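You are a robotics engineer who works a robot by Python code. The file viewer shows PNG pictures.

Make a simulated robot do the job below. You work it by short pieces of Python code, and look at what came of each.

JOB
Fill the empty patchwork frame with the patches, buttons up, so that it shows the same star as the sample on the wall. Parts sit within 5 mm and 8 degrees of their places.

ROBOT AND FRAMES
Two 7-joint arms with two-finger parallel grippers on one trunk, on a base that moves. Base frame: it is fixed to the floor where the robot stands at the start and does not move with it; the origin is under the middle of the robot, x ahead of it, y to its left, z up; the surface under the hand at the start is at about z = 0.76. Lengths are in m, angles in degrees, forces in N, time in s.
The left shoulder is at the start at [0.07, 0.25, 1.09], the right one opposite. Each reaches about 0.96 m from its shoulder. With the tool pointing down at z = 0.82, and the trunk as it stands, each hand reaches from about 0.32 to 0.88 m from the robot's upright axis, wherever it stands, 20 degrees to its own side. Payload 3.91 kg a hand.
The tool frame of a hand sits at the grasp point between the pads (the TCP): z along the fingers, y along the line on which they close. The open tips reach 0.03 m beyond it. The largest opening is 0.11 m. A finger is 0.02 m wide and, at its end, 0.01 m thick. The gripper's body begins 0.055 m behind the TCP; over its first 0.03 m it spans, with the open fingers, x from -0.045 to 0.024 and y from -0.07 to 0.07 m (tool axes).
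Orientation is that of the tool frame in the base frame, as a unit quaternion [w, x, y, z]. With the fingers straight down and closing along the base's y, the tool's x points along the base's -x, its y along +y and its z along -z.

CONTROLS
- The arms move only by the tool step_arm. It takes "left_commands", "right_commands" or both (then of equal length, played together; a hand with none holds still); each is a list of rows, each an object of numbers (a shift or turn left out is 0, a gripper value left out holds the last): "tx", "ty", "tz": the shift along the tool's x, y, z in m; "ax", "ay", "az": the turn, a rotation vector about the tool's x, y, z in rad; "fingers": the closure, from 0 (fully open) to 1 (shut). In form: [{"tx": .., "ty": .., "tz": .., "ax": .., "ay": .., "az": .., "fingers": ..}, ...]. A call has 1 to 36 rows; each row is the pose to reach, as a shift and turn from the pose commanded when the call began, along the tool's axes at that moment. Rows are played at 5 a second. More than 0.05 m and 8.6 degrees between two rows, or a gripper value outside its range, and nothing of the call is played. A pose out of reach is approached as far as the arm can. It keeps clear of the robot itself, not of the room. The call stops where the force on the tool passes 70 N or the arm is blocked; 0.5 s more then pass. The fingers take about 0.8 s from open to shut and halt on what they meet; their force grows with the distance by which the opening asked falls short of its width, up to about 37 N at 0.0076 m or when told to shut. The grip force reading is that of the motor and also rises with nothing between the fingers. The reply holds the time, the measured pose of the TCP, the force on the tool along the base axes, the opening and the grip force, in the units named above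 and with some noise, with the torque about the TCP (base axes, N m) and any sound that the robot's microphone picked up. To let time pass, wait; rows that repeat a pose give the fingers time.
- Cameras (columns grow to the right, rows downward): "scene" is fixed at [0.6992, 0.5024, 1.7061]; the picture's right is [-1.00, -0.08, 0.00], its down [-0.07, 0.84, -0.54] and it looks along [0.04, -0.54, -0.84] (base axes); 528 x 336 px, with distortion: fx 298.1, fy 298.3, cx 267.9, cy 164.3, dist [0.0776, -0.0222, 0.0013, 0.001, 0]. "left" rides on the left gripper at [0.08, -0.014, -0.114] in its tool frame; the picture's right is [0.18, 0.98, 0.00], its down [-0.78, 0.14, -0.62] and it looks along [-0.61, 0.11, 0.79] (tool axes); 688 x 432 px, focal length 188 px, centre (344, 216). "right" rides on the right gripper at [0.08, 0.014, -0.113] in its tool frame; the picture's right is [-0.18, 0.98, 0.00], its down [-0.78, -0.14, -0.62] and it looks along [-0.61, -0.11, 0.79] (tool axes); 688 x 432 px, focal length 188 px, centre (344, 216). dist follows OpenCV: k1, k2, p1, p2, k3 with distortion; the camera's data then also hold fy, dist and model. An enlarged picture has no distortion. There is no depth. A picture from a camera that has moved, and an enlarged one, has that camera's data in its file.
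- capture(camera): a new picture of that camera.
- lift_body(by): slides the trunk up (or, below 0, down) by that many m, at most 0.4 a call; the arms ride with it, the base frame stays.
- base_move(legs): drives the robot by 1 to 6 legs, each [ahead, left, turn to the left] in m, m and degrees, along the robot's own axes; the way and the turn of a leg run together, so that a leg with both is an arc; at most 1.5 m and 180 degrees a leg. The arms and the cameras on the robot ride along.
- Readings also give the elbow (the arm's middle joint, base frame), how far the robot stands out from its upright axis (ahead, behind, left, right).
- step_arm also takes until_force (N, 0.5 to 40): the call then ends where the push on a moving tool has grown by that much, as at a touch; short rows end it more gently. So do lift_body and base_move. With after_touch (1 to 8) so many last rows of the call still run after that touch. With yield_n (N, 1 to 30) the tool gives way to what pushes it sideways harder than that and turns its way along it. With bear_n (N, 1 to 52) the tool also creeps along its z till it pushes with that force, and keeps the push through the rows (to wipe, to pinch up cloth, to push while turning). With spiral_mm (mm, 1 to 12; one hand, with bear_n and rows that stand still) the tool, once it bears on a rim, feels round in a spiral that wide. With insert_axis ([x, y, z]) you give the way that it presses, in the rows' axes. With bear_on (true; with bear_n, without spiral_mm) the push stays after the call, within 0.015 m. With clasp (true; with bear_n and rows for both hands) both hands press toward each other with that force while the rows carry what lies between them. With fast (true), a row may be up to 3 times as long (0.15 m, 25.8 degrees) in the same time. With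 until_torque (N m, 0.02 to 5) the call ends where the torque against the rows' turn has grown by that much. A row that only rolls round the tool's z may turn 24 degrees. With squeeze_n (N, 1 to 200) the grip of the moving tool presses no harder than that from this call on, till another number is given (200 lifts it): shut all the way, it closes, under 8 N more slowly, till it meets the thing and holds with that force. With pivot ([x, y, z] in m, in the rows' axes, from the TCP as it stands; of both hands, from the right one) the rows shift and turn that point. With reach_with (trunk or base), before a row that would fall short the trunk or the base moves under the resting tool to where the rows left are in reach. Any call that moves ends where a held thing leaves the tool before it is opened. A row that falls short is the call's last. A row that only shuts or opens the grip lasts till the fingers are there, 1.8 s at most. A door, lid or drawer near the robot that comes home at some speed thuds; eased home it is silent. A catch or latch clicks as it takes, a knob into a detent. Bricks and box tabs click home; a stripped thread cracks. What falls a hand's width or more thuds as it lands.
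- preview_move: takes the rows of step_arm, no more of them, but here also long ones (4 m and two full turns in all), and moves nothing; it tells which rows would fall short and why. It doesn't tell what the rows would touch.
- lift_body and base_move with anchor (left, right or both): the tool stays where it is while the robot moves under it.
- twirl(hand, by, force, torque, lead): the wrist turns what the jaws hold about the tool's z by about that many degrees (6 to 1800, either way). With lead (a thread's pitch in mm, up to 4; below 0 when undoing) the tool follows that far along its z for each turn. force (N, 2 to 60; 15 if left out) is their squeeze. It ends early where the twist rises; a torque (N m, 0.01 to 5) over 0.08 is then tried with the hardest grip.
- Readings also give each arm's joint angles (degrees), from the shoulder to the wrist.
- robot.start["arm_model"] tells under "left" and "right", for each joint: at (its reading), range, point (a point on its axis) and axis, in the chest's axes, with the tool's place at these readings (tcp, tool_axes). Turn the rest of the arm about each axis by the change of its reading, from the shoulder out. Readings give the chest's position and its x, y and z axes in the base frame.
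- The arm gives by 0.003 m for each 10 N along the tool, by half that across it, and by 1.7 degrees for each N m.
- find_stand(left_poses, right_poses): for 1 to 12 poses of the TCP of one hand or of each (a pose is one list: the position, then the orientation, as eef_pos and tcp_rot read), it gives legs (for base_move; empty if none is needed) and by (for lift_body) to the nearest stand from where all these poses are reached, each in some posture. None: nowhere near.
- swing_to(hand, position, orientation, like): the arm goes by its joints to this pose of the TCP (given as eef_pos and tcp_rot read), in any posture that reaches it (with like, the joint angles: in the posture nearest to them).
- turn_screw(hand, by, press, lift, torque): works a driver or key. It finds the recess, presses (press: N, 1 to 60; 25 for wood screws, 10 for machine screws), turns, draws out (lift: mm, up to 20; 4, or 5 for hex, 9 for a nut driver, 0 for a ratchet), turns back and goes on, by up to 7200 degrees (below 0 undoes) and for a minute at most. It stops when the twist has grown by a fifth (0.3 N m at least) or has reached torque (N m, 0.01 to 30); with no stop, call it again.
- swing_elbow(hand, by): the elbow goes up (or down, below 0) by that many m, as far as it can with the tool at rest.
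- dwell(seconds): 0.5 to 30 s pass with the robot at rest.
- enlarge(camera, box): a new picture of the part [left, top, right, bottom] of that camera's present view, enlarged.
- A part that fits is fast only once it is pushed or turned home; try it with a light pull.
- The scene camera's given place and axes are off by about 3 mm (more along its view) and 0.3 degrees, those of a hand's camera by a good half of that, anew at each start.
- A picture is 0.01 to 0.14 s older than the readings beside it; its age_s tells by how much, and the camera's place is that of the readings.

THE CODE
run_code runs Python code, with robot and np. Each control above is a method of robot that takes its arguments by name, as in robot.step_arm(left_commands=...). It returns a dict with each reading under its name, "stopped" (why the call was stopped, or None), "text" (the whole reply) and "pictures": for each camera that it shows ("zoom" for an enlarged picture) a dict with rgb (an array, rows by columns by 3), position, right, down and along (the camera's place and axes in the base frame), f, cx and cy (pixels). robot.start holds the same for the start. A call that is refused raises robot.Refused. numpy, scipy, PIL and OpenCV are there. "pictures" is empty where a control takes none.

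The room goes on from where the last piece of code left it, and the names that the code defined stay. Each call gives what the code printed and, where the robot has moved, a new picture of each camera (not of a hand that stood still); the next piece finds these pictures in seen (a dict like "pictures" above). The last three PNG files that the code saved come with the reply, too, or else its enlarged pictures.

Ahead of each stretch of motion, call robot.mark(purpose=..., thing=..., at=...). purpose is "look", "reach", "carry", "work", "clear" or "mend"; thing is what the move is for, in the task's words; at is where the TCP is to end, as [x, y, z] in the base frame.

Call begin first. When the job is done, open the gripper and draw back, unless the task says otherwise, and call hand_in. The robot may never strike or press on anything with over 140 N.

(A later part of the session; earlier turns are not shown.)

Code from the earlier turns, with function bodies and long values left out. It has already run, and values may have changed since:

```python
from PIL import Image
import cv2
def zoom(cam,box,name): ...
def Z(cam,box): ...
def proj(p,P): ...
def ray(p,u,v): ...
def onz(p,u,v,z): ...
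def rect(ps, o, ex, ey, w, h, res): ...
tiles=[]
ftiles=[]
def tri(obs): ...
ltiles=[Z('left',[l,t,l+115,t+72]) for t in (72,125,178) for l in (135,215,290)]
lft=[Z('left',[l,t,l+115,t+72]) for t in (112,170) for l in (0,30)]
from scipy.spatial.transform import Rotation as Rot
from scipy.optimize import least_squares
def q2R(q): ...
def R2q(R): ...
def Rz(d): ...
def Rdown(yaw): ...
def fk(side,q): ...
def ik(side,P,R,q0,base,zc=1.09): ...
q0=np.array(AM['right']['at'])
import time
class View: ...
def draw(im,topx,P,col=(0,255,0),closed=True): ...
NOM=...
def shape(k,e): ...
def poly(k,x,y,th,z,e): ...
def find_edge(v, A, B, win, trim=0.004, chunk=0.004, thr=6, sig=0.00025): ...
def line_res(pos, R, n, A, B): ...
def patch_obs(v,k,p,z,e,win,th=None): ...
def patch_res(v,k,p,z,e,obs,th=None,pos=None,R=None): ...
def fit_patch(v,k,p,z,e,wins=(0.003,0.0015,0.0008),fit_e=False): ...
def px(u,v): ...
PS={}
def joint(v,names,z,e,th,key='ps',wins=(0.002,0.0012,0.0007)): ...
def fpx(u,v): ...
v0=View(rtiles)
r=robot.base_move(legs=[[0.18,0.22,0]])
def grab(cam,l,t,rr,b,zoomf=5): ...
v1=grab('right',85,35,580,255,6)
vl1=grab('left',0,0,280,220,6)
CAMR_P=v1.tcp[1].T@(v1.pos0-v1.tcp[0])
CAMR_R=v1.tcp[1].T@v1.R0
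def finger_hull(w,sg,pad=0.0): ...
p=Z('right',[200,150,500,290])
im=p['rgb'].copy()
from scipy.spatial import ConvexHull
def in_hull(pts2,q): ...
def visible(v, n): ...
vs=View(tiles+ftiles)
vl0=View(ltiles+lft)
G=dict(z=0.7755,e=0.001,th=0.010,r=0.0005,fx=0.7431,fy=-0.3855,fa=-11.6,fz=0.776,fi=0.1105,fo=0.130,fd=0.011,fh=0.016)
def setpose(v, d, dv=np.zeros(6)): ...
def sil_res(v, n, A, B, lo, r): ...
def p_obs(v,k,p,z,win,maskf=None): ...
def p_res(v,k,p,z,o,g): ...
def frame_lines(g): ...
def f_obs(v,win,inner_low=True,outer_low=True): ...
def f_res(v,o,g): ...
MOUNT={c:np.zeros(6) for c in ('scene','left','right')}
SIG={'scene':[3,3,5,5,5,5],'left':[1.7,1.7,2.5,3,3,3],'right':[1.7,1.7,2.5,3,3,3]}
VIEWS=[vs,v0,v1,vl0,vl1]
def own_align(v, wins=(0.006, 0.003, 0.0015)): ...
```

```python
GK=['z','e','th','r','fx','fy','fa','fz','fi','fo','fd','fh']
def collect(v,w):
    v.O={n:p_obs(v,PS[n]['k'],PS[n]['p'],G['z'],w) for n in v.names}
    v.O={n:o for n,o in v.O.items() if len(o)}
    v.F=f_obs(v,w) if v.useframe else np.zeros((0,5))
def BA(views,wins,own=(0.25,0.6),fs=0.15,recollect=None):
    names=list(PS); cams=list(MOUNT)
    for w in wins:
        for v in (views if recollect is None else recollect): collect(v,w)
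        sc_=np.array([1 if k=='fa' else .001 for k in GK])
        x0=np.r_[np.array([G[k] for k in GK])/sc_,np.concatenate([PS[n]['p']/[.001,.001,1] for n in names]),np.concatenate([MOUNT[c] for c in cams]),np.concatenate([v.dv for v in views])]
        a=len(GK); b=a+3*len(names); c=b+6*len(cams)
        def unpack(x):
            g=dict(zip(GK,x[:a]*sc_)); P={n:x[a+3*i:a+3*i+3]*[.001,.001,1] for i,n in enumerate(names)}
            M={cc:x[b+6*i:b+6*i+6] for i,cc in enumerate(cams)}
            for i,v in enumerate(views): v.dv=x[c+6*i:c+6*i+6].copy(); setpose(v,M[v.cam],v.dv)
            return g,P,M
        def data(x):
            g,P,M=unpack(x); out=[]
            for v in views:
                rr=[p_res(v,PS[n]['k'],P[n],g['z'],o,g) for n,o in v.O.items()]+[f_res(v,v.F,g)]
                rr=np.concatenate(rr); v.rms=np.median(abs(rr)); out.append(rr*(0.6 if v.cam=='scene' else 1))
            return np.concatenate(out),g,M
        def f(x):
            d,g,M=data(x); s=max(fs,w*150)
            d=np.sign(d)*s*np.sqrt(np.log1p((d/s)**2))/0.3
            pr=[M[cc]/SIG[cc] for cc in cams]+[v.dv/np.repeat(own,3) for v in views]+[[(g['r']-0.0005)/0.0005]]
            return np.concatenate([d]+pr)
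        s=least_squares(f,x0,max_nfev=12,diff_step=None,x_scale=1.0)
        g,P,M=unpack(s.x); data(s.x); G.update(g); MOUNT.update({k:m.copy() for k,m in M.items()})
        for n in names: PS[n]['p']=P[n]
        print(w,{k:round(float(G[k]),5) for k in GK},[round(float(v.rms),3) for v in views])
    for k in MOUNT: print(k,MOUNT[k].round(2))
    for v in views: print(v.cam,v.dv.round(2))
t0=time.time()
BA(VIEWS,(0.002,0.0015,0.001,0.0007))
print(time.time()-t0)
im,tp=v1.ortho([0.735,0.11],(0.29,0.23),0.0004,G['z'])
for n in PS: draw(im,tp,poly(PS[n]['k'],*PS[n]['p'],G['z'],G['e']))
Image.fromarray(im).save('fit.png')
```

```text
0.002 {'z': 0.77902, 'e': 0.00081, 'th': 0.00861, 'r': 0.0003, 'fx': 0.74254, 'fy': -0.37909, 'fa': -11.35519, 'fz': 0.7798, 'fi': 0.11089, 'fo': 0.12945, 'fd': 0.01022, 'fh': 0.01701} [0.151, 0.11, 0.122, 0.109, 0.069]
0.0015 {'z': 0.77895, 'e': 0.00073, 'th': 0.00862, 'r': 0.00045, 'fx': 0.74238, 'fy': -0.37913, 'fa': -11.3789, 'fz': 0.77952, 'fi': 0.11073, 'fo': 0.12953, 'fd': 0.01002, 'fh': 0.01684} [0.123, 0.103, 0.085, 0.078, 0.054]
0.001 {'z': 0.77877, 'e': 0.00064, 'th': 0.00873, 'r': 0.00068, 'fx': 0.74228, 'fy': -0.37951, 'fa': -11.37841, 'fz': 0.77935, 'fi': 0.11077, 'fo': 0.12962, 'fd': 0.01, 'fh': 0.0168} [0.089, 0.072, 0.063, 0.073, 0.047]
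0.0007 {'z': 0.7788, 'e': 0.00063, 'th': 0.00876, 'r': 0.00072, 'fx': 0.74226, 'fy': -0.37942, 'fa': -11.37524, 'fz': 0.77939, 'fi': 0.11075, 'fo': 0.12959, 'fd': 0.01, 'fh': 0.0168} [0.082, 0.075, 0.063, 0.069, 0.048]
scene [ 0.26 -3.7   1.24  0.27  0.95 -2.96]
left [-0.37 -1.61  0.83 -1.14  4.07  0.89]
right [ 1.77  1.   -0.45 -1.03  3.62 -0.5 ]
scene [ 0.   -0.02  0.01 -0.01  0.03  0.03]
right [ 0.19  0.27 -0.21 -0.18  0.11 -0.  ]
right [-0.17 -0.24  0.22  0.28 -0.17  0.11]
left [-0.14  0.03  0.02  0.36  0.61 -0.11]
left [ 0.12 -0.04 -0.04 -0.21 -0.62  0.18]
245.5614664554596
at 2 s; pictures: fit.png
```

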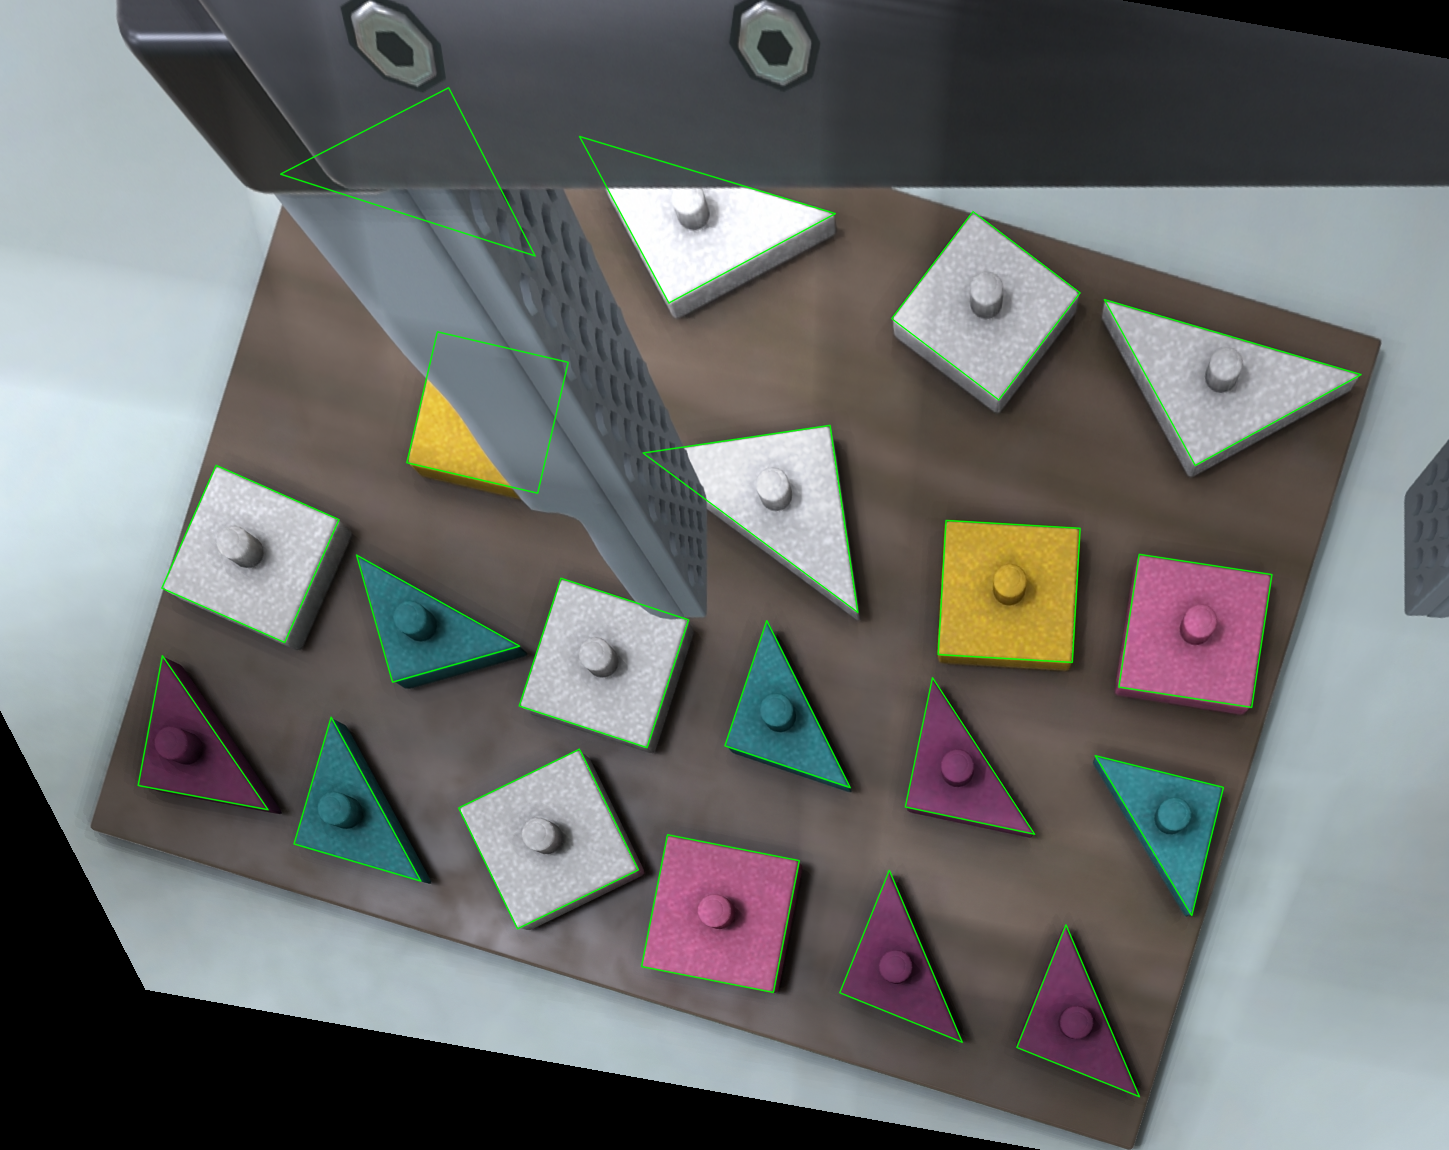

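```python
wrap=lambda a,m=360:(a+m/2)%m-m/2
SL={}
for i,side in enumerate(['top','left','bottom','right']):
    R=Rz(90*i)[:2,:2]
    SL['big_'+side]=('B',R@[5/3,0],-45+90*i)
    SL['teal_'+side]=('T',R@[4/3,2/3],-90+90*i)
    SL['purple_'+side]=('T',R@[4/3,-2/3],0+90*i)
for nm,c in dict(TL=(1,1),TR=(1,-1),BL=(-1,1),BR=(-1,-1)).items():
    SL['corner_'+nm]=('S',1.5*np.array(c),0); SL['mid_'+nm]=('S',0.5*np.array(c),0)
SPITCH=0.05505
def slot(s):
    k,c,th=SL[s]; q=Rz(G['fa'])[:2,:2]@c*SPITCH+[G['fx'],G['fy']]
    return np.array([*q,th+G['fa']])
PLAN=[('C4','corner_TR'),('W2','big_top'),('C1','corner_TL'),('W3','big_right'),('C2','corner_BR'),('W1','big_bottom'),('C3','corner_BL'),('W4','big_left'),
('T3','teal_top'),('P2','purple_top'),('T2','teal_right'),('P4','purple_right'),('T4','teal_bottom'),('P3','purple_bottom'),('T1','teal_left'),('P1','purple_left'),
('K2','mid_TR'),('Y2','mid_BR'),('Y1','mid_TL'),('K1','mid_BL')]
COL={'C':(235,235,235),'W':(235,235,235),'T':(20,130,135),'P':(120,35,90),'K':(220,100,150),'Y':(225,170,40)}
im,tp=v1.ortho([G['fx'],G['fy']],0.15,0.0004,G['fz'],G['fa'])
YAW={}
base=(0.1825,0.2224,0)
for n,s in PLAN:
    d=wrap(slot(s)[2]-PS[n]['p'][2],90 if PS[n]['k']=='S' else 360)
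    if n=='P1': d=d%360-360
    pl=float(np.clip(-56+d/2,-135,-42)); YAW[n]=(pl-d,pl)
    qa=ik('right',[*PS[n]['p'][:2],0.81],Rdown(pl-d),q0,base); qb=ik('right',[*slot(s)[:2],0.81],Rdown(pl),q0,base)
    print(n,s,PS[n]['p'].round(4).tolist(),'d',round(d,1),'yaws',np.round(YAW[n]),qa[0].round(0),qb[0].round(0),round(qa[1]+qb[1],2))
    cv2.fillPoly(im,[np.round(tp(poly(PS[n]['k'],*slot(s),G['fz'],G['e']))*16).astype(np.int32)],COL[n[0]],cv2.LINE_AA,4)
Image.fromarray(np.hstack([im,np.array(Image.open('samp.png'))[:im.shape[0],750:]])).save('plan.png')
```

```text
C4 corner_TR [0.8429, 0.0056, 142.7918] d 25.8 yaws [-69. -43.] [  67.   34.  -68.   83. -110.   96.  -67.] [  70.   60.  -67.   47. -101.   87. -152.] 0.01
W2 big_top [0.8782, 0.1221, -61.7809] d 5.4 yaws [-59. -53.] [  72.   19.  -72.   70. -110.   95.  -74.] [  69.   58.  -66.   57. -102.   88. -130.] 0.0
C1 corner_TL [0.7436, 0.2998, 156.1551] d 12.5 yaws [-62. -50.] [  67.    5.  -74.   84. -114.  100.  -45.] [  67.   56.  -66.   67. -103.   90. -122.] 0.0
W3 big_right [0.8134, -0.0881, -61.2821] d -85.1 yaws [-13. -99.] [  67.   47.  -70.   90. -105.   93. -127.] [ 61.  75. -65.  70. -96.  84. -88.] 0.0
C2 corner_BR [0.7, 0.1584, 161.9514] d 6.7 yaws [-59. -53.] [  62.   26.  -70.  106. -113.  103.  -47.] [  61.   88.  -73.   88.  -91.   78. -127.] 0.0
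W1 big_bottom [0.896, 0.2315, 117.19] d 6.4 yaws [-59. -53.] [  75.    4.  -75.   54. -110.   92.  -72.] [  60.   86.  -72.   99.  -94.   79. -114.] 0.0
C3 corner_BL [0.6296, 0.1806, -154.0087] d -37.4 yaws [-37. -75.] [  61.   25.  -73.  116. -112.  104.  -58.] [ 59.  79. -68. 104. -98.  83. -81.] 0.0
W4 big_left [0.7663, 0.0893, 98.4242] d -64.8 yaws [-24. -88.] [  67.   32.  -72.   97. -109.   97.  -95.] [  60.   67.  -64.   88. -101.   89.  -73.] 0.0
T3 teal_top [0.6781, 0.0876, -108.4629] d 7.1 yaws [-60. -52.] [  59.   36.  -67.  114. -111.  102.  -50.] [  66.   60.  -66.   66. -102.   89. -124.] 0.0
P2 purple_top [0.5779, 0.041, -112.0119] d 100.6 yaws [-143.  -42.] [  39.   41.  -50.  132. -117.  114.   35.] [  67.   62.  -66.   58. -101.   88. -144.] 0.01
T2 teal_right [0.6396, 0.2604, -106.3159] d -85.1 yaws [-13. -99.] [  65.   14.  -78.  106. -111.  102.  -78.] [ 63.  68. -64.  63. -99.  87. -89.] 0.0
P4 purple_right [0.6561, 0.0169, -101.8939] d 0.5 yaws [-56. -56.] [  57.   48.  -66.  120. -109.  100.  -57.] [  60.   80.  -68.   80.  -93.   82. -125.] 0.0
T4 teal_bottom [0.6373, -0.068, 76.1231] d 2.5 yaws [-57. -55.] [  56.   62.  -65.  123. -106.   94.  -65.] [  60.   85.  -71.   92.  -93.   79. -118.] 0.0
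P3 purple_bottom [0.556, -0.0298, -111.8538] d -79.5 yaws [-16. -96.] [  55.   62.  -69.  137. -108.   94.  -93.] [ 59.  81. -69.  99. -96.  82. -67.] 0.0
T1 teal_left [0.7142, 0.2308, -74.1703] d 62.8 yaws [-105.  -42.] [  59.   13.  -66.   97. -119.  108.   -3.] [  60.   73.  -66.   94.  -99.   86. -118.] 0.0
P1 purple_left [0.6652, 0.3241, -100.5506] d -180.8 yaws [  46. -135.] [  72.    5.  -84.   94. -108.   96. -138.] [  61.   63.  -61.   79. -103.   90.  -33.] 0.0
K2 mid_TR [0.7129, -0.0782, 171.3121] d -2.7 yaws [-55. -57.] [  59.   56.  -65.  110. -106.   95.  -76.] [  63.   69.  -65.   71.  -99.   87. -122.] 0.0
Y2 mid_BR [0.7286, -0.0037, 176.6513] d -8.0 yaws [-52. -60.] [  61.   45.  -67.  107. -108.   98.  -71.] [  60.   78.  -67.   84.  -95.   83. -115.] 0.0
Y1 mid_TL [0.8002, 0.205, 166.8776] d 1.7 yaws [-57. -55.] [  69.   15.  -73.   83. -112.   98.  -60.] [  63.   67.  -65.   77. -100.   88. -117.] 0.0
K1 mid_BL [0.5998, 0.1118, 168.8796] d -0.3 yaws [-56. -56.] [  56.   35.  -68.  126. -113.  106.  -42.] [  60.   75.  -66.   89.  -97.   85. -111.] 0.0
at 2 s; pictures: plan.png
```

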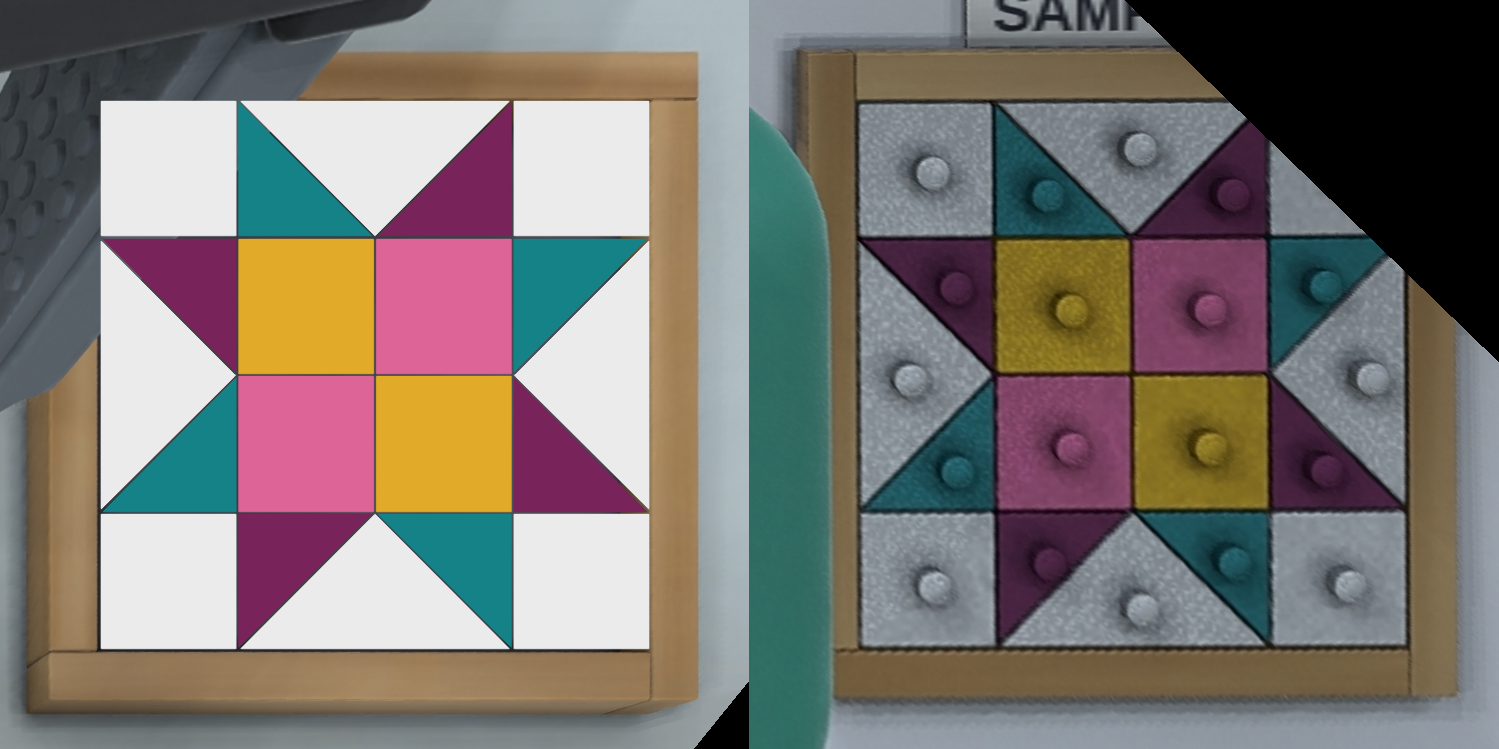

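```python
LOG=[]
def meas(r): return np.array(r['right_eef_pos']),q2R(r['right_tcp_rot'])
def yaw_of(R): return float(np.degrees(np.arctan2(-R[1,0],-R[0,0])))
def tilt_of(R): return np.degrees(-R[:2,2]).round(2)
CMD=dict(P=meas(r)[0],R=meas(r)[1],yaw=0.0,f=0.0)
def rows_of(path):
    rows=[]
    for P,R,f in path:
        t=CMD['R'].T@(P-CMD['P']); a=Rot.from_matrix(CMD['R'].T@R).as_rotvec()
        rows.append(dict(tx=float(t[0]),ty=float(t[1]),tz=float(t[2]),ax=float(a[0]),ay=float(a[1]),az=float(a[2]),fingers=float(f)))
    return rows
def play(path,**kw):
    global last
    r=robot.step_arm(right_commands=rows_of(path),**kw); last=r
    if r['stopped']: print('STOPPED',r['text'])
    else: CMD.update(P=path[-1][0].copy(),R=path[-1][1].copy(),f=path[-1][2]); CMD['yaw']+=wrap(yaw_of(CMD['R'])-CMD['yaw'])
    P,R=meas(r); LOG.append((dict(CMD),r['text']))
    print('t',r['time_s'],'tcp',P,'err mm',((P-CMD['P'])*1000).round(1),'yaw',round(yaw_of(R),2),'tilt',tilt_of(R),'F',r['right_wrist_force'],'w',r['right_grip_width'],r['right_grasp_force'],'q',r['right_joint angles'],'el',r['right_elbow'])
    if 'sound' in r['text'] or 'hear' in r['text']: print(r['text'])
    return r
def arc(P1,yaw1,f1=None,up0=0.015,up1=0.012,h0=0.07,h1=0.07,vmax=0.046,Rend=None):
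    P0=CMD['P']; y0=CMD['yaw']; f0=CMD['f']; f1=f0 if f1 is None else f1; ez=np.array([0,0,1.])
    A=P0+up0*ez; D=np.array(P1)+up1*ez; t=np.linspace(0,1,300)[:,None]
    Bz=(1-t)**3*A+3*(1-t)**2*t*(A+h0*ez)+3*(1-t)*t**2*(D+h1*ez)+t**3*D
    hor=np.linalg.norm(Bz[:,:2]-A[:2],axis=1)/max(np.linalg.norm(D[:2]-A[:2]),1e-6)
    u=np.linspace(0,1,20,endpoint=False)[:,None]
    Ps=np.vstack([P0+u*(A-P0),Bz,D+(u+0.05)*(np.array(P1)-D)]); fr=np.r_[np.zeros(20),hor,np.ones(20)]
    m=np.maximum(np.linalg.norm(np.diff(Ps,axis=0),axis=1)/vmax,abs(np.diff(fr)*(yaw1-y0))/8.0)+1e-9
    S=np.r_[0,np.cumsum(m)]; L=S[-1]
    a=[0.25,0.5,0.8]; b=[0.8,0.55,0.3,0.12]
    nm=max(0,int(np.ceil(L-sum(a)-sum(b)))); st=np.array(a+[1]*nm+b); st=np.cumsum(st)*L/st.sum()
    E0=Rot.from_matrix(CMD['R']@Rdown(y0).T).as_rotvec(); E1=np.zeros(3) if Rend is None else Rot.from_matrix(Rend@Rdown(yaw1).T).as_rotvec()
    path=[]
    for s in st:
        P=np.array([np.interp(s,S,Ps[:,i]) for i in range(3)]); q=np.interp(s,S,fr)
        path.append((P,Rot.from_rotvec(E0+(E1-E0)*q).as_matrix()@Rdown(y0+(yaw1-y0)*q),f0+(f1-f0)*min(1,q*1.3)))
    return path
FOPEN=1-0.028/0.11
ZG=G['z']+0.0315
n,s=PLAN[0]
tgt=np.array([*PS[n]['p'][:2],ZG+0.02])
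path=arc(tgt,YAW[n][0],FOPEN,up0=0,h0=0.0,h1=0.07)
print(len(path)); print(robot.preview_move(right_commands=rows_of(path))['text'])
robot.mark(purpose='reach',thing='white corner patch',at=[*PS[n]['p'][:2],ZG])
r=play(path)
```

```text
13
every row is in reach
t 6.1 tcp [0.8399 0.0052 0.8314] err mm [-3.  -0.4  1.1] yaw -68.9 tilt [-0.03  0.16] F [-0.2, -0.4, 0.3] w 0.0279 0.1 q [78.4, 37.3, -81.2, 85.8, -99.6, 90.7, -63.4] el [0.5712, -0.2547, 1.0222]
at 6 s; pictures: scene, right
```

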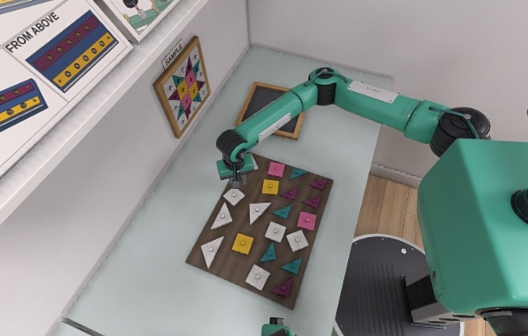

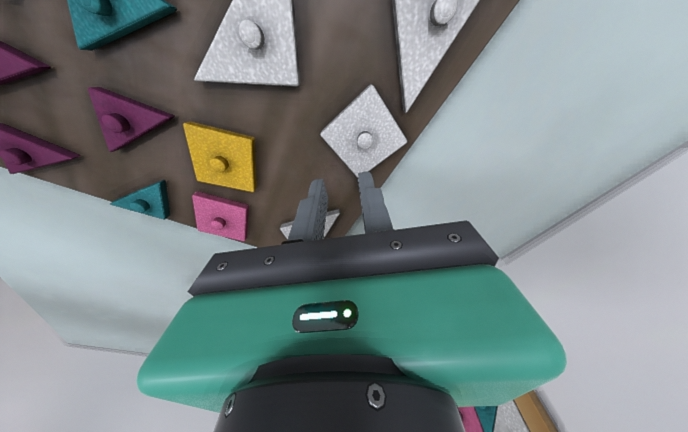

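```python
print(r['text'])
def handview(l,t,rr,b,zf=4):
    v=grab('right',l,t,rr,b,zf); v.cam='right'; v.w=last['right_grip_width']; v.dv=np.zeros(6); v.useframe=False; v.names=[]
    setpose(v,MOUNT['right']); v.read=meas(last)
    v.Rt=v.R0@CAMR_R.T; v.Pt=v.pos0-v.Rt@CAMR_P
    return v
v2=handview(0,0,520,260,3)
im,tp=v2.ortho([0.78,0.05],(0.2,0.2),0.0004,G['z'])
for n in PS: draw(im,tp,poly(PS[n]['k'],*PS[n]['p'],G['z'],G['e']))
Image.fromarray(im).save('fit.png')
vs2=grab2=View([Z('scene',[l,t,l+88,t+56]) for t in range(140,300,42) for l in (175,245)]); vs2.cam='scene'; setpose(vs2,MOUNT['scene'])
im,tp=vs2.ortho([0.735,0.11],(0.29,0.23),0.0005,G['z'])
for n in PS: draw(im,tp,poly(PS[n]['k'],*PS[n]['p'],G['z'],G['e']))
Image.fromarray(im).save('fit2.png')
```

```text
time_s: 6.1
left_eef_pos: [0.6906, 0.5023, 1.0363]
left_tcp_rot: [-0.001, 0.0, 1.0, 0.001]
left_wrist_force: [0.0, -0.3, -0.2]
left_wrist_torque: [0.02, 0.04, -0.03]
left_grip_width: 0.1098
left_grasp_force: 0.1
left_joint angles: [83.1, 53.1, -58.2, 112.8, 96.5, -115.7, 60.0]
left_elbow: [0.5028, 0.7788, 1.066]
right_eef_pos: [0.8399, 0.0052, 0.8314]
right_tcp_rot: [0.001, 0.566, 0.825, -0.001]
right_wrist_force: [-0.2, -0.4, 0.3]
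right_wrist_torque: [0.01, -0.02, 0.02]
right_grip_width: 0.0279
right_grasp_force: 0.1
right_joint angles: [78.4, 37.3, -81.2, 85.8, -99.6, 90.7, -63.4]
right_elbow: [0.5712, -0.2547, 1.0222]
right joints allow a turn about the tool's z of: [240.0, -100.0]
trunk travel left (down, up): [-0.525, 0.415]
robot x, y, heading: [0.1816, 0.2196, -0.0]
stands out: [0.723, 0.29, 0.644, 0.555]
chest position: [0.1832, 0.2222, 1.0857]
chest axes: [[1.0, -0.0005, -0.0041], [0.0005, 1.0, -0.0003], [0.0041, 0.0003, 1.0]]
at 6 s; pictures: fit.png, fit2.png
```

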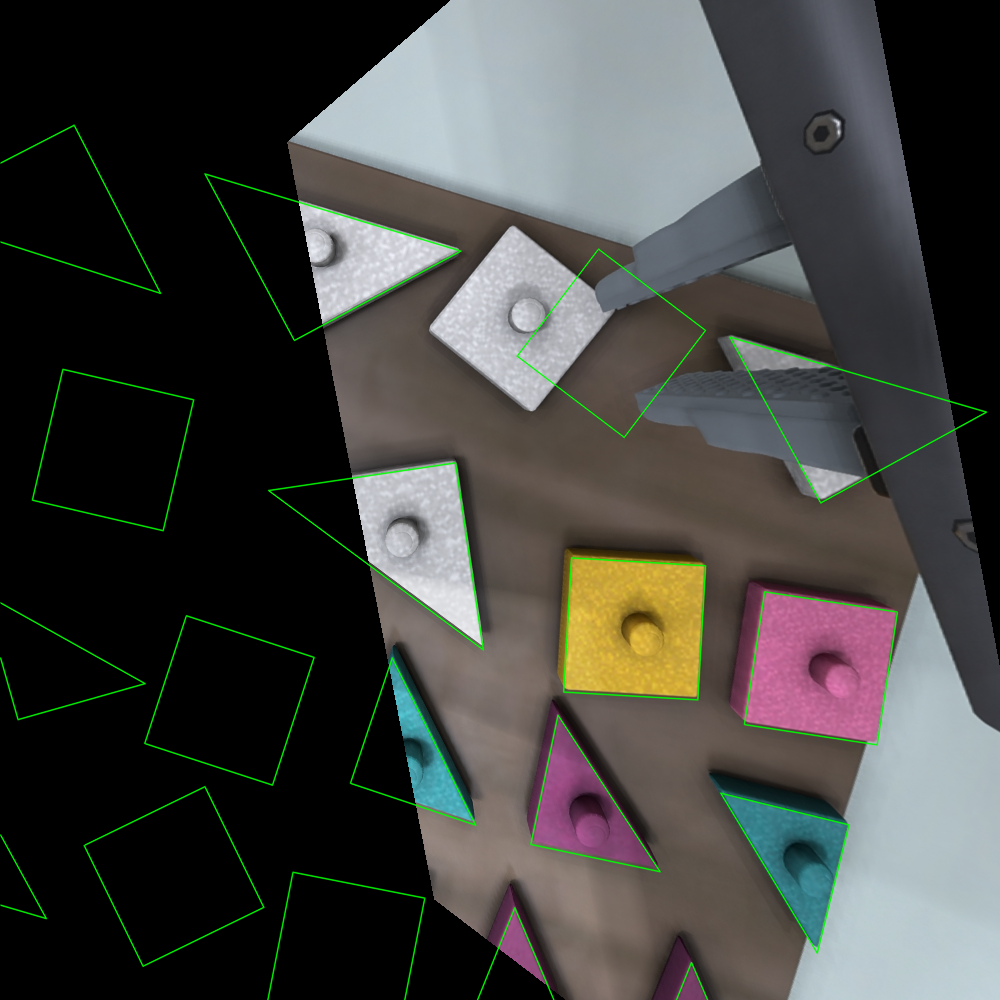

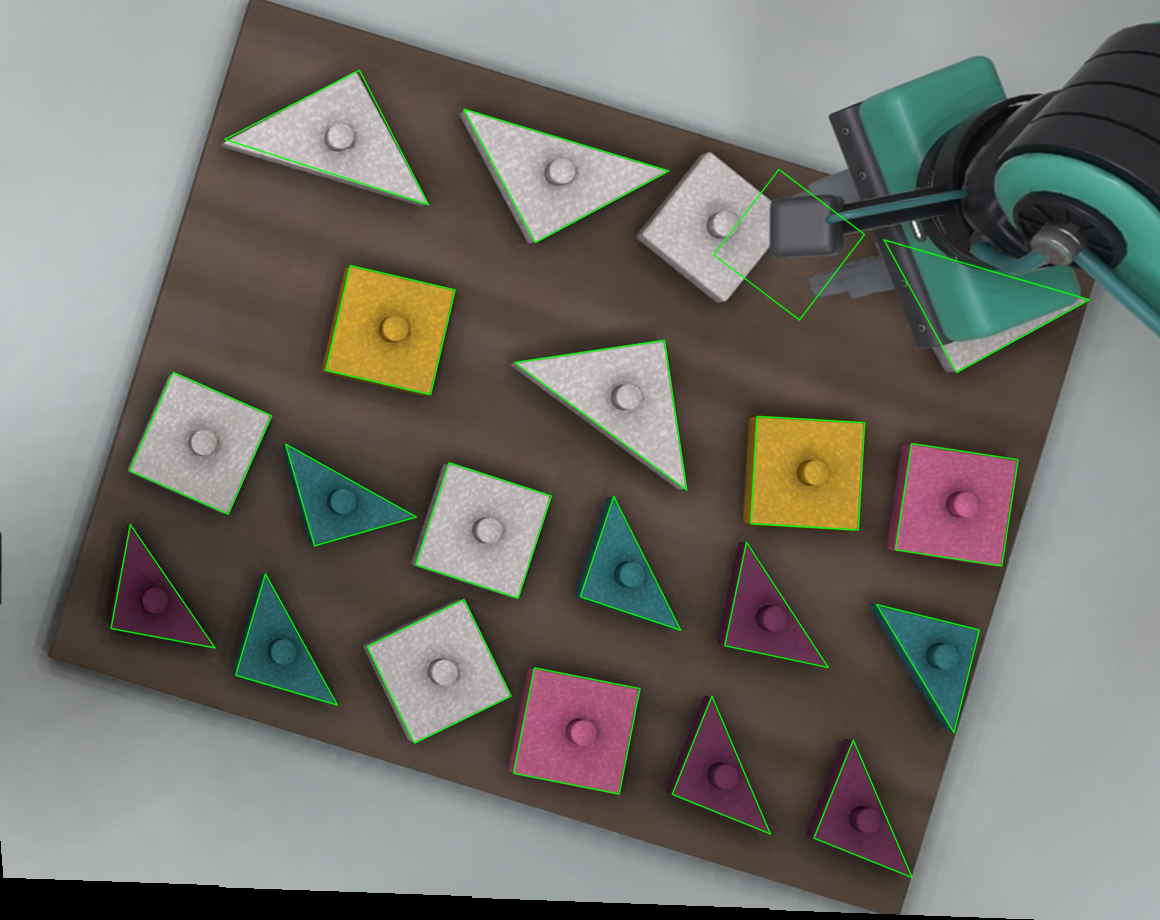

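```python
_S0={k:shape(k,0) for k in NOM}; _S1={k:(shape(k,0.001)-shape(k,0))/0.001 for k in NOM}
def shape(k,e): return _S0[k]+e*_S1[k]
def poly(k,x,y,th,z,e):
    V=shape(k,e); c,s=np.cos(np.radians(th)),np.sin(np.radians(th))
    o=np.empty((len(V),3)); o[:,0]=V[:,0]*c-V[:,1]*s+x; o[:,1]=V[:,0]*s+V[:,1]*c+y; o[:,2]=z; return o
def refit(v,k,p,z,wins=(0.004,0.002,0.001,0.0006),prior=0.02):
    p=np.array(p,float)
    for w in wins:
        o=p_obs(v,k,p,z,w)
        s=least_squares(lambda d:np.r_[p_res(v,k,p+d*[.001,.001,1],z,o,G),d*prior],np.zeros(3),loss='cauchy',f_scale=max(0.15,w*200))
        p=p+s.x*[.001,.001,1]
    return p,round(float(np.median(abs(s.fun))),3),np.bincount(o[:,0].astype(int),minlength=len(NOM[k])).tolist()
# keep the old place of the moved square for the old views
PS['C4old']=dict(k='S',p=PS['C4']['p'].copy())
for v in VIEWS:
    if 'C4' in v.O: v.O['C4old']=v.O.pop('C4')
    v.names=[n for n in v.names if n!='C4']+['C4old']
PS['C4']['p'],a_,b_=refit(v2,'S',[0.78+(500-318)*0.0004,0.05-(522-500)*0.0004,141],G['z']); print(PS['C4']['p'],a_,b_)
PS['W1']['p'],a_,b_=refit(vs,'B',PS['W1']['p']+[0.001,0.001,1.1],G['z'],wins=(0.001,0.0006)); print(PS['W1']['p'],a_,b_)
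def BA(views,wins,own=(0.25,0.6),fs=0.15,recollect=None,extra=None):
    names=list(PS); cams=list(MOUNT)
    for w in wins:
        for v in (views if recollect is None else recollect): collect(v,w)
        sc_=np.array([1 if k=='fa' else .001 for k in GK])
        x0=np.r_[np.array([G[k] for k in GK])/sc_,np.concatenate([PS[n]['p']/[.001,.001,1] for n in names]),np.concatenate([MOUNT[c] for c in cams]),np.concatenate([v.dv for v in views])]
        a=len(GK); b=a+3*len(names); c=b+6*len(cams)
        def unpack(x):
            g=dict(zip(GK,x[:a]*sc_)); P={n:x[a+3*i:a+3*i+3]*[.001,.001,1] for i,n in enumerate(names)}
            M={cc:x[b+6*i:b+6*i+6] for i,cc in enumerate(cams)}
            for i,v in enumerate(views): v.dv=x[c+6*i:c+6*i+6].copy(); setpose(v,M[v.cam],v.dv)
            return g,P,M
        def data(x):
            g,P,M=unpack(x); out=[]
            for v in views:
                rr=np.concatenate([p_res(v,PS[n]['k'],P[n],g['z'],o,g) for n,o in v.O.items()]+[f_res(v,v.F,g)])
                v.rms=np.median(abs(rr)); out.append(rr*(0.6 if v.cam=='scene' else 1))
            return np.concatenate(out)
        rp=np.concatenate([np.concatenate([np.full(len(o),names.index(n)) for n,o in v.O.items()]+[np.full(len(v.F),-1)]) for v in views]).astype(int)
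        rv=np.concatenate([np.full(sum(map(len,v.O.values()))+len(v.F),i) for i,v in enumerate(views)])
        rc=np.array([cams.index(v.cam) for v in views])[rv]; N=len(rp); ar=np.arange(N)
        pw=np.zeros(len(x0)); pm=x0.copy(); pw[:b]=0.01
        pw[GK.index('r')]=2; pm[GK.index('r')]=0.6
        pw[b:c]=1/np.concatenate([SIG[cc] for cc in cams]); pw[c:]=np.tile(1/np.repeat(own,3),len(views)); pm[b:]=0
        x=x0.copy()
        for it in range(5):
            d0=data(x); J=np.zeros((N,len(x))); h=0.01
            def dd(idx):
                y=x.copy(); y[idx]+=h; return (data(y)-d0)/h
            for j in range(a): J[:,j]=dd([j])
            for j in range(3): m=rp>=0; J[ar[m],a+3*rp[m]+j]=dd(np.arange(a+j,b,3))[m]
            for j in range(6): J[ar,b+6*rc+j]=dd(np.arange(b+j,c,6)); J[ar,c+6*rv+j]=dd(np.arange(c+j,len(x),6))
            dx=np.zeros(len(x))
            for k in range(8):
                wt=1/(1+((d0+J@dx)/max(fs,w*150))**2)/0.3**2
                H=(J*wt[:,None]).T@J+np.diag(pw**2); dx=-np.linalg.solve(H,J.T@(wt*d0)+pw**2*(x-pm))
            x=x+dx
            if abs(dx).max()<0.02: break
        data(x); g,P,M=unpack(x); G.update({k:float(q) for k,q in g.items()}); MOUNT.update({k:m.copy() for k,m in M.items()})
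        for n in names: PS[n]['p']=P[n]
    print({k:round(float(G[k]),5) for k in GK},[round(float(v.rms),3) for v in views])
    sd=np.sqrt(np.diag(np.linalg.inv(H)))
    print('right',MOUNT['right'].round(2),'sd',sd[c-6:c].round(2),'sd z',sd[0].round(2))
    for v in views:
        if v.cam=='right': print('  ',v.dv.round(2))
v2.names=['C4','W2','W4','Y2','K2','P4','T4','T3','W3','P2','P3']; VIEWS.append(v2)
t0=time.time(); BA(VIEWS,(0.0012,0.0007)); print(time.time()-t0)
def true_cam(v):  # calibrated camera in the tool frame
    d=MOUNT['right']; return CAMR_P+CAMR_R@d[:3]*.001, CAMR_R@Rot.from_rotvec(d[3:]*.001).as_matrix()
def show_fingers(p,posv,Rv,Pt,Rt,w,sc=2):
    im=cv2.resize(p['rgb'],None,fx=sc,fy=sc,interpolation=cv2.INTER_CUBIC)
    for sg in (-1,1):
        d=((finger_hull(w,sg)@Rt.T+Pt)-posv)@Rv; q=(d[:,:2]/d[:,2:]*p['f']+[p['cx'],p['cy']])*sc-0.5
        for a,b in [(0,1),(1,3),(3,2),(2,0),(0,4),(2,6)]:
            cv2.line(im,tuple(np.round(q[a]*16).astype(int)),tuple(np.round(q[b]*16).astype(int)),(255,0,0),1,cv2.LINE_AA,4)
    return im
p=Z('right',[290,150,405,222]); Image.fromarray(show_fingers(p,v2.pos,v2.R,v2.Pt,v2.Rt,0.0279)).save('fing.png')
p=Z('scene',[200,155,288,211]); Image.fromarray(show_fingers(p,vs.pos,vs.R,v2.Pt,v2.Rt,0.0279,3)).save('fing2.png')
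print(v2.Pt,v2.read[0],yaw_of(v2.Rt),tilt_of(v2.Rt))
```

```text
[8.52938004e-01 4.11717984e-02 1.41073520e+02] 0.081 [11, 11, 10, 9]
[  0.89792937   0.2335354  118.38677724] 0.064 [12, 24, 16]
{'z': 0.77865, 'e': 0.0006, 'th': 0.00887, 'r': 0.00086, 'fx': 0.74251, 'fy': -0.3802, 'fa': -11.38287, 'fz': 0.7792, 'fi': 0.11076, 'fo': 0.12961, 'fd': 0.01, 'fh': 0.01679} [0.074, 0.076, 0.062, 0.067, 0.044, 0.059]
right [ 1.09  1.22 -0.05 -0.83  3.76 -0.52] sd [0.39 0.89 1.15 0.49 0.63 0.76] sd z 1.42
   [ 0.2   0.26 -0.19 -0.25  0.04 -0.13]
   [-0.16 -0.22  0.26  0.16 -0.26 -0.11]
   [-0.03  0.01 -0.05  0.22 -0.12  0.35]
9.569593906402588
[0.8402934  0.00354043 0.83123997] [0.8399 0.0052 0.8314] -68.92583808520334 [-0.1   0.06]
at 6 s; pictures: fing.png, fing2.png
```

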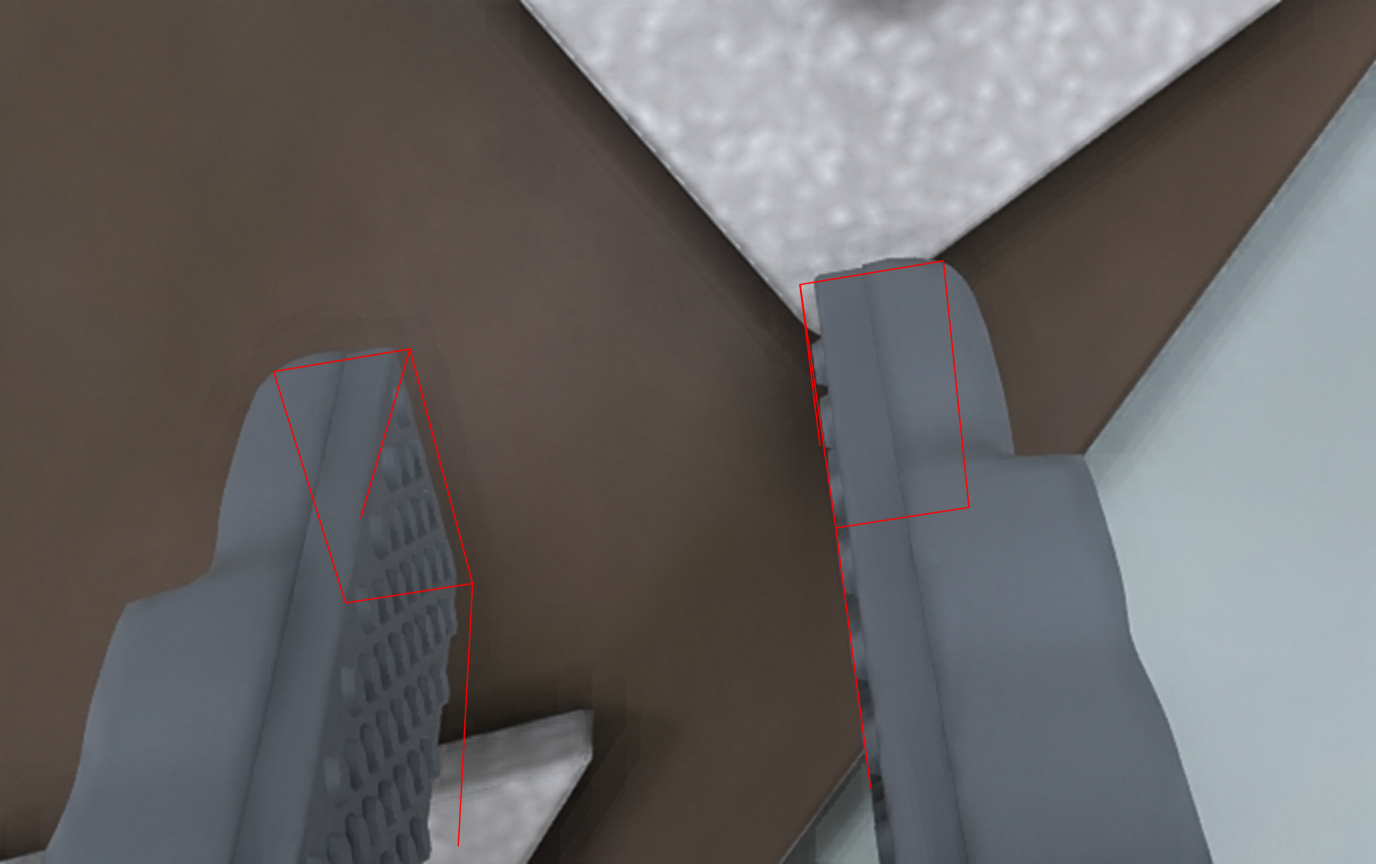

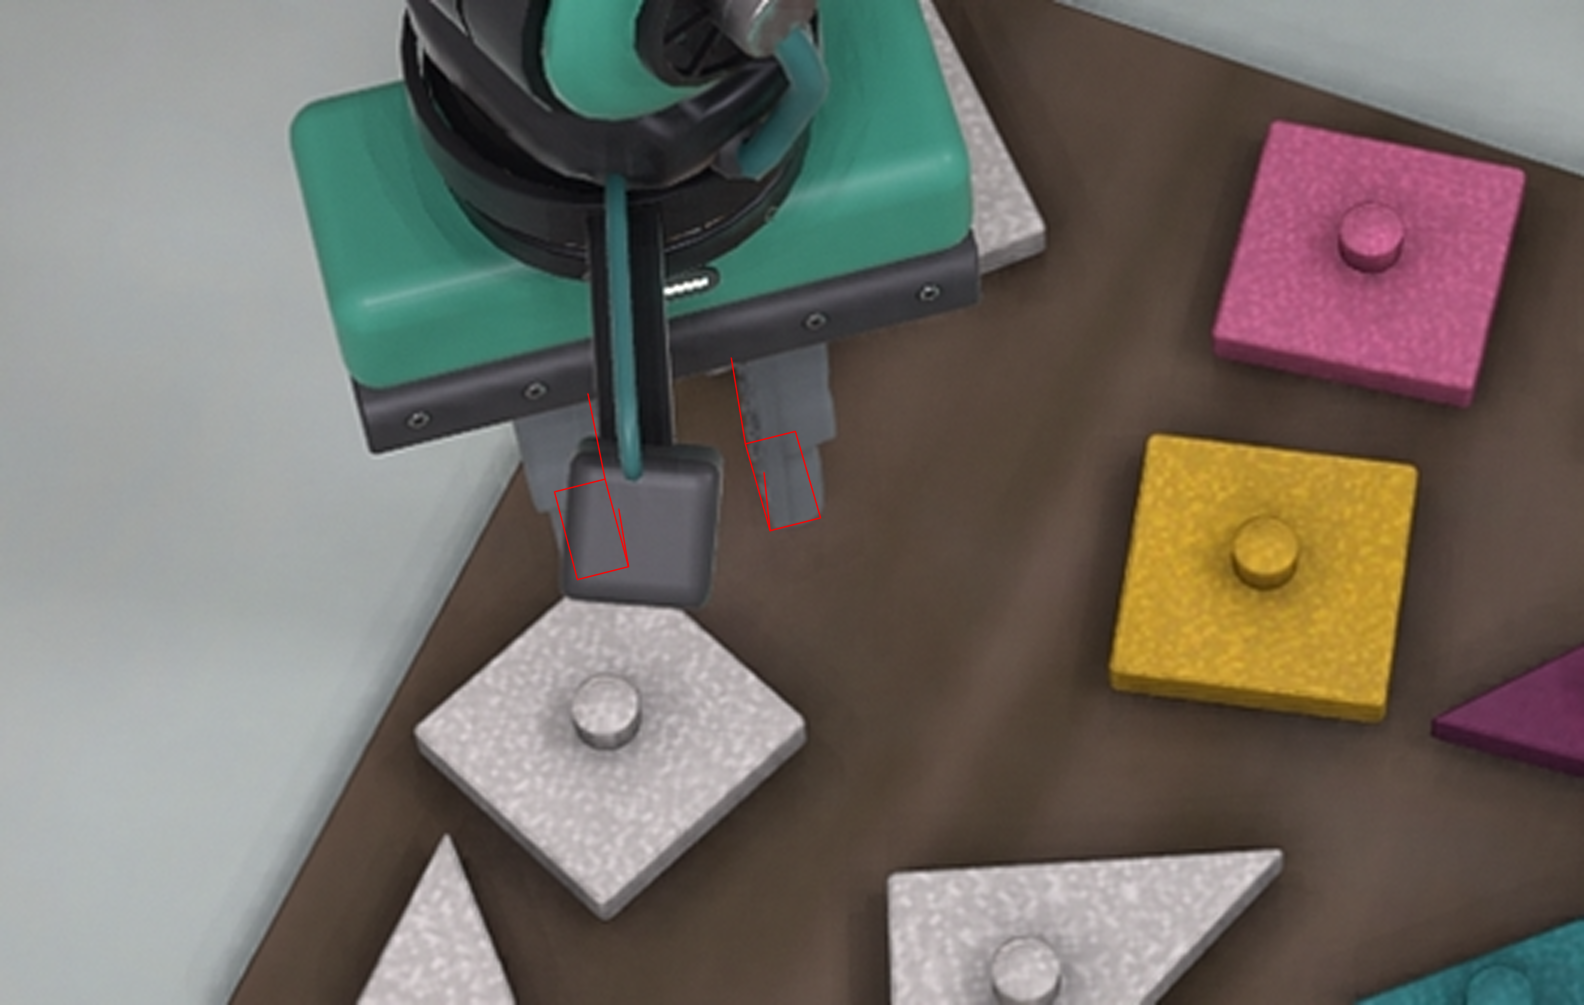

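```python
for i in range(4):
    c=robot.capture(camera='right'); p=c['pictures']['right']
    Rc=np.array([p['right'],p['down'],p['along']]).T; Rt=Rc@CAMR_R.T
    print(c.get('time_s'),c.get('right_eef_pos'),c.get('right_tcp_rot'),p['position'],(p['position']-Rt@CAMR_P).round(4))
p=r['pictures'].get('right'); print(p and p['position'], seen['right']['position'], list(c.keys()))
```

```text
None None None [0.8244 0.0838 0.9453] [0.8403 0.0035 0.8312]
None None None [0.8244 0.0838 0.9453] [0.8403 0.0035 0.8312]
None None None [0.8244 0.0838 0.9453] [0.8403 0.0035 0.8312]
None None None [0.8244 0.0838 0.9453] [0.8403 0.0035 0.8312]
None [0.8244 0.0838 0.9453] ['stopped', 'text', 'taken', 'pictures']
at 6 s; pictures: none, as the robot has not moved
```

```python
def now():
    p=robot.capture(camera='right')['pictures']['right']
    Rc=np.array([p['right'],p['down'],p['along']]).T; U,_,Vt=np.linalg.svd(Rc); Rt=U@Vt@CAMR_R.T
    return p['position']-Rt@CAMR_P,Rt
ZG=G['z']+0.0315
n,s=PLAN[0]
Pn,Rn=now(); err=Pn-CMD['P']
tgt=np.array([*PS[n]['p'][:2],ZG+0.014])-err
P0=CMD['P'].copy()
path=[(P0+(tgt-P0)*np.array([a,a,b]),CMD['R'],FOPEN) for a,b in [(0.25,0.05),(0.65,0.3),(0.92,0.7),(1,1)]]
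robot.mark(purpose='reach',thing='white corner patch',at=[*PS[n]['p'][:2],ZG])
r=play(path)
Pn,Rn=now(); print(Pn,(Pn-CMD['P'])*1000,yaw_of(Rn),tilt_of(Rn))
v3=handview(170,40,480,240,4)
p,a_,b_=refit(v3,'S',PS[n]['p'],G['z']); print(p,a_,b_,PS[n]['p'])
im,tp=v3.ortho(p[:2],0.07,0.0002,G['z'],CMD['yaw']); draw(im,tp,poly('S',*p,G['z'],G['e'])); Image.fromarray(im).save('fit.png')
```

```text
t 7.4 tcp [0.8519 0.0412 0.8244] err mm [-3.1 -1.6  1.2] yaw -68.9 tilt [-0.03  0.16] F [-0.4, -0.2, -0.7] w 0.0279 0.1 q [78.3, 32.2, -81.7, 82.1, -100.3, 90.4, -62.0] el [0.5898, -0.2251, 1.0158]
[0.8536542  0.04033688 0.82395095] [-1.32176244 -2.42412502  0.73665426] -68.90536846343005 [-0.11  0.06]
[8.53315689e-01 3.96616059e-02 1.41142255e+02] 0.021 [10, 11, 0, 5] [8.52370223e-01 4.06565354e-02 1.41137896e+02]
at 7 s; pictures: scene, right, fit.png
```

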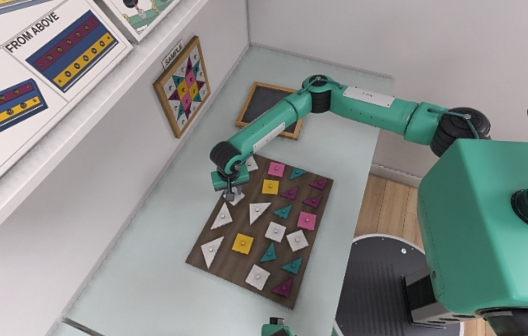

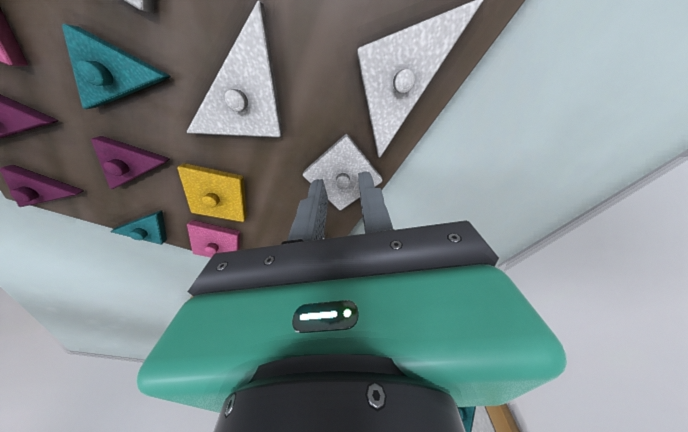

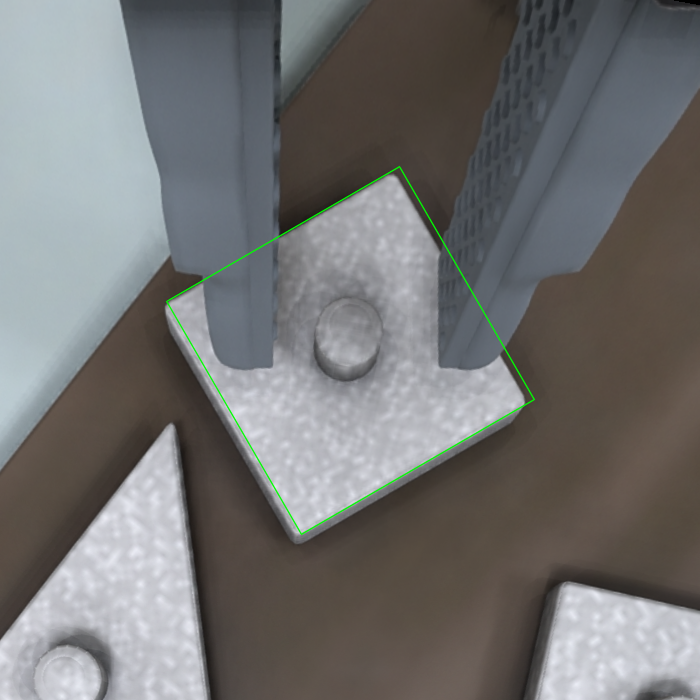

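```python
v3=handview(60,0,500,250,4); v3.names=['C4','W2','W4','Y2','K2','P4','T3']
print(v3.pos0, v3.Pt)
print(own_align(v3,wins=(0.002,0.001,0.0007)))
im,tp=v3.ortho([0.81,0.04],0.13,0.0002,G['z'],CMD['yaw'])
for n in v3.names: draw(im,tp,poly(PS[n]['k'],*PS[n]['p'],G['z'],G['e']))
Image.fromarray(im).save('fit.png')
for n in v3.names:
    o=p_obs(v3,PS[n]['k'],PS[n]['p'],G['z'],0.0015); rr=p_res(v3,PS[n]['k'],PS[n]['p'],G['z'],o,G)
    print(n,[(i,int(o[o[:,0]==i][0,1]),round(float(np.median(rr[o[:,0]==i])),2),int((o[:,0]==i).sum())) for i in range(4) if (o[:,0]==i).any()])
```

```text
[0.8377 0.1206 0.938 ] [0.8536542  0.04033688 0.82395095]
(array([-1.61,  0.15,  0.11, -0.42,  0.63, -0.56]), np.float64(0.052), 291)
C4 [(0, 1, -1.25, 10), (1, 1, 0.05, 10), (2, 0, 0.14, 4), (3, 0, 0.05, 4)]
W2 [(0, 1, -0.56, 16), (1, 0, -0.01, 24), (2, 0, 0.09, 13)]
W4 [(0, 1, 0.0, 16), (1, 0, -0.04, 24), (2, 0, 0.02, 16)]
Y2 [(0, 1, -0.02, 11), (1, 0, 0.07, 11), (2, 0, -0.04, 11), (3, 1, 0.04, 11)]
K2 [(0, 1, 0.03, 11), (1, 0, 0.1, 9), (3, 1, -0.01, 6)]
P4 [(0, 0, -0.01, 11), (1, 0, -0.64, 16), (2, 1, 0.34, 11)]
T3 [(0, 0, 0.1, 9), (1, 1, -1.4, 16), (2, 1, 0.05, 11)]
at 7 s; pictures: fit.png
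```

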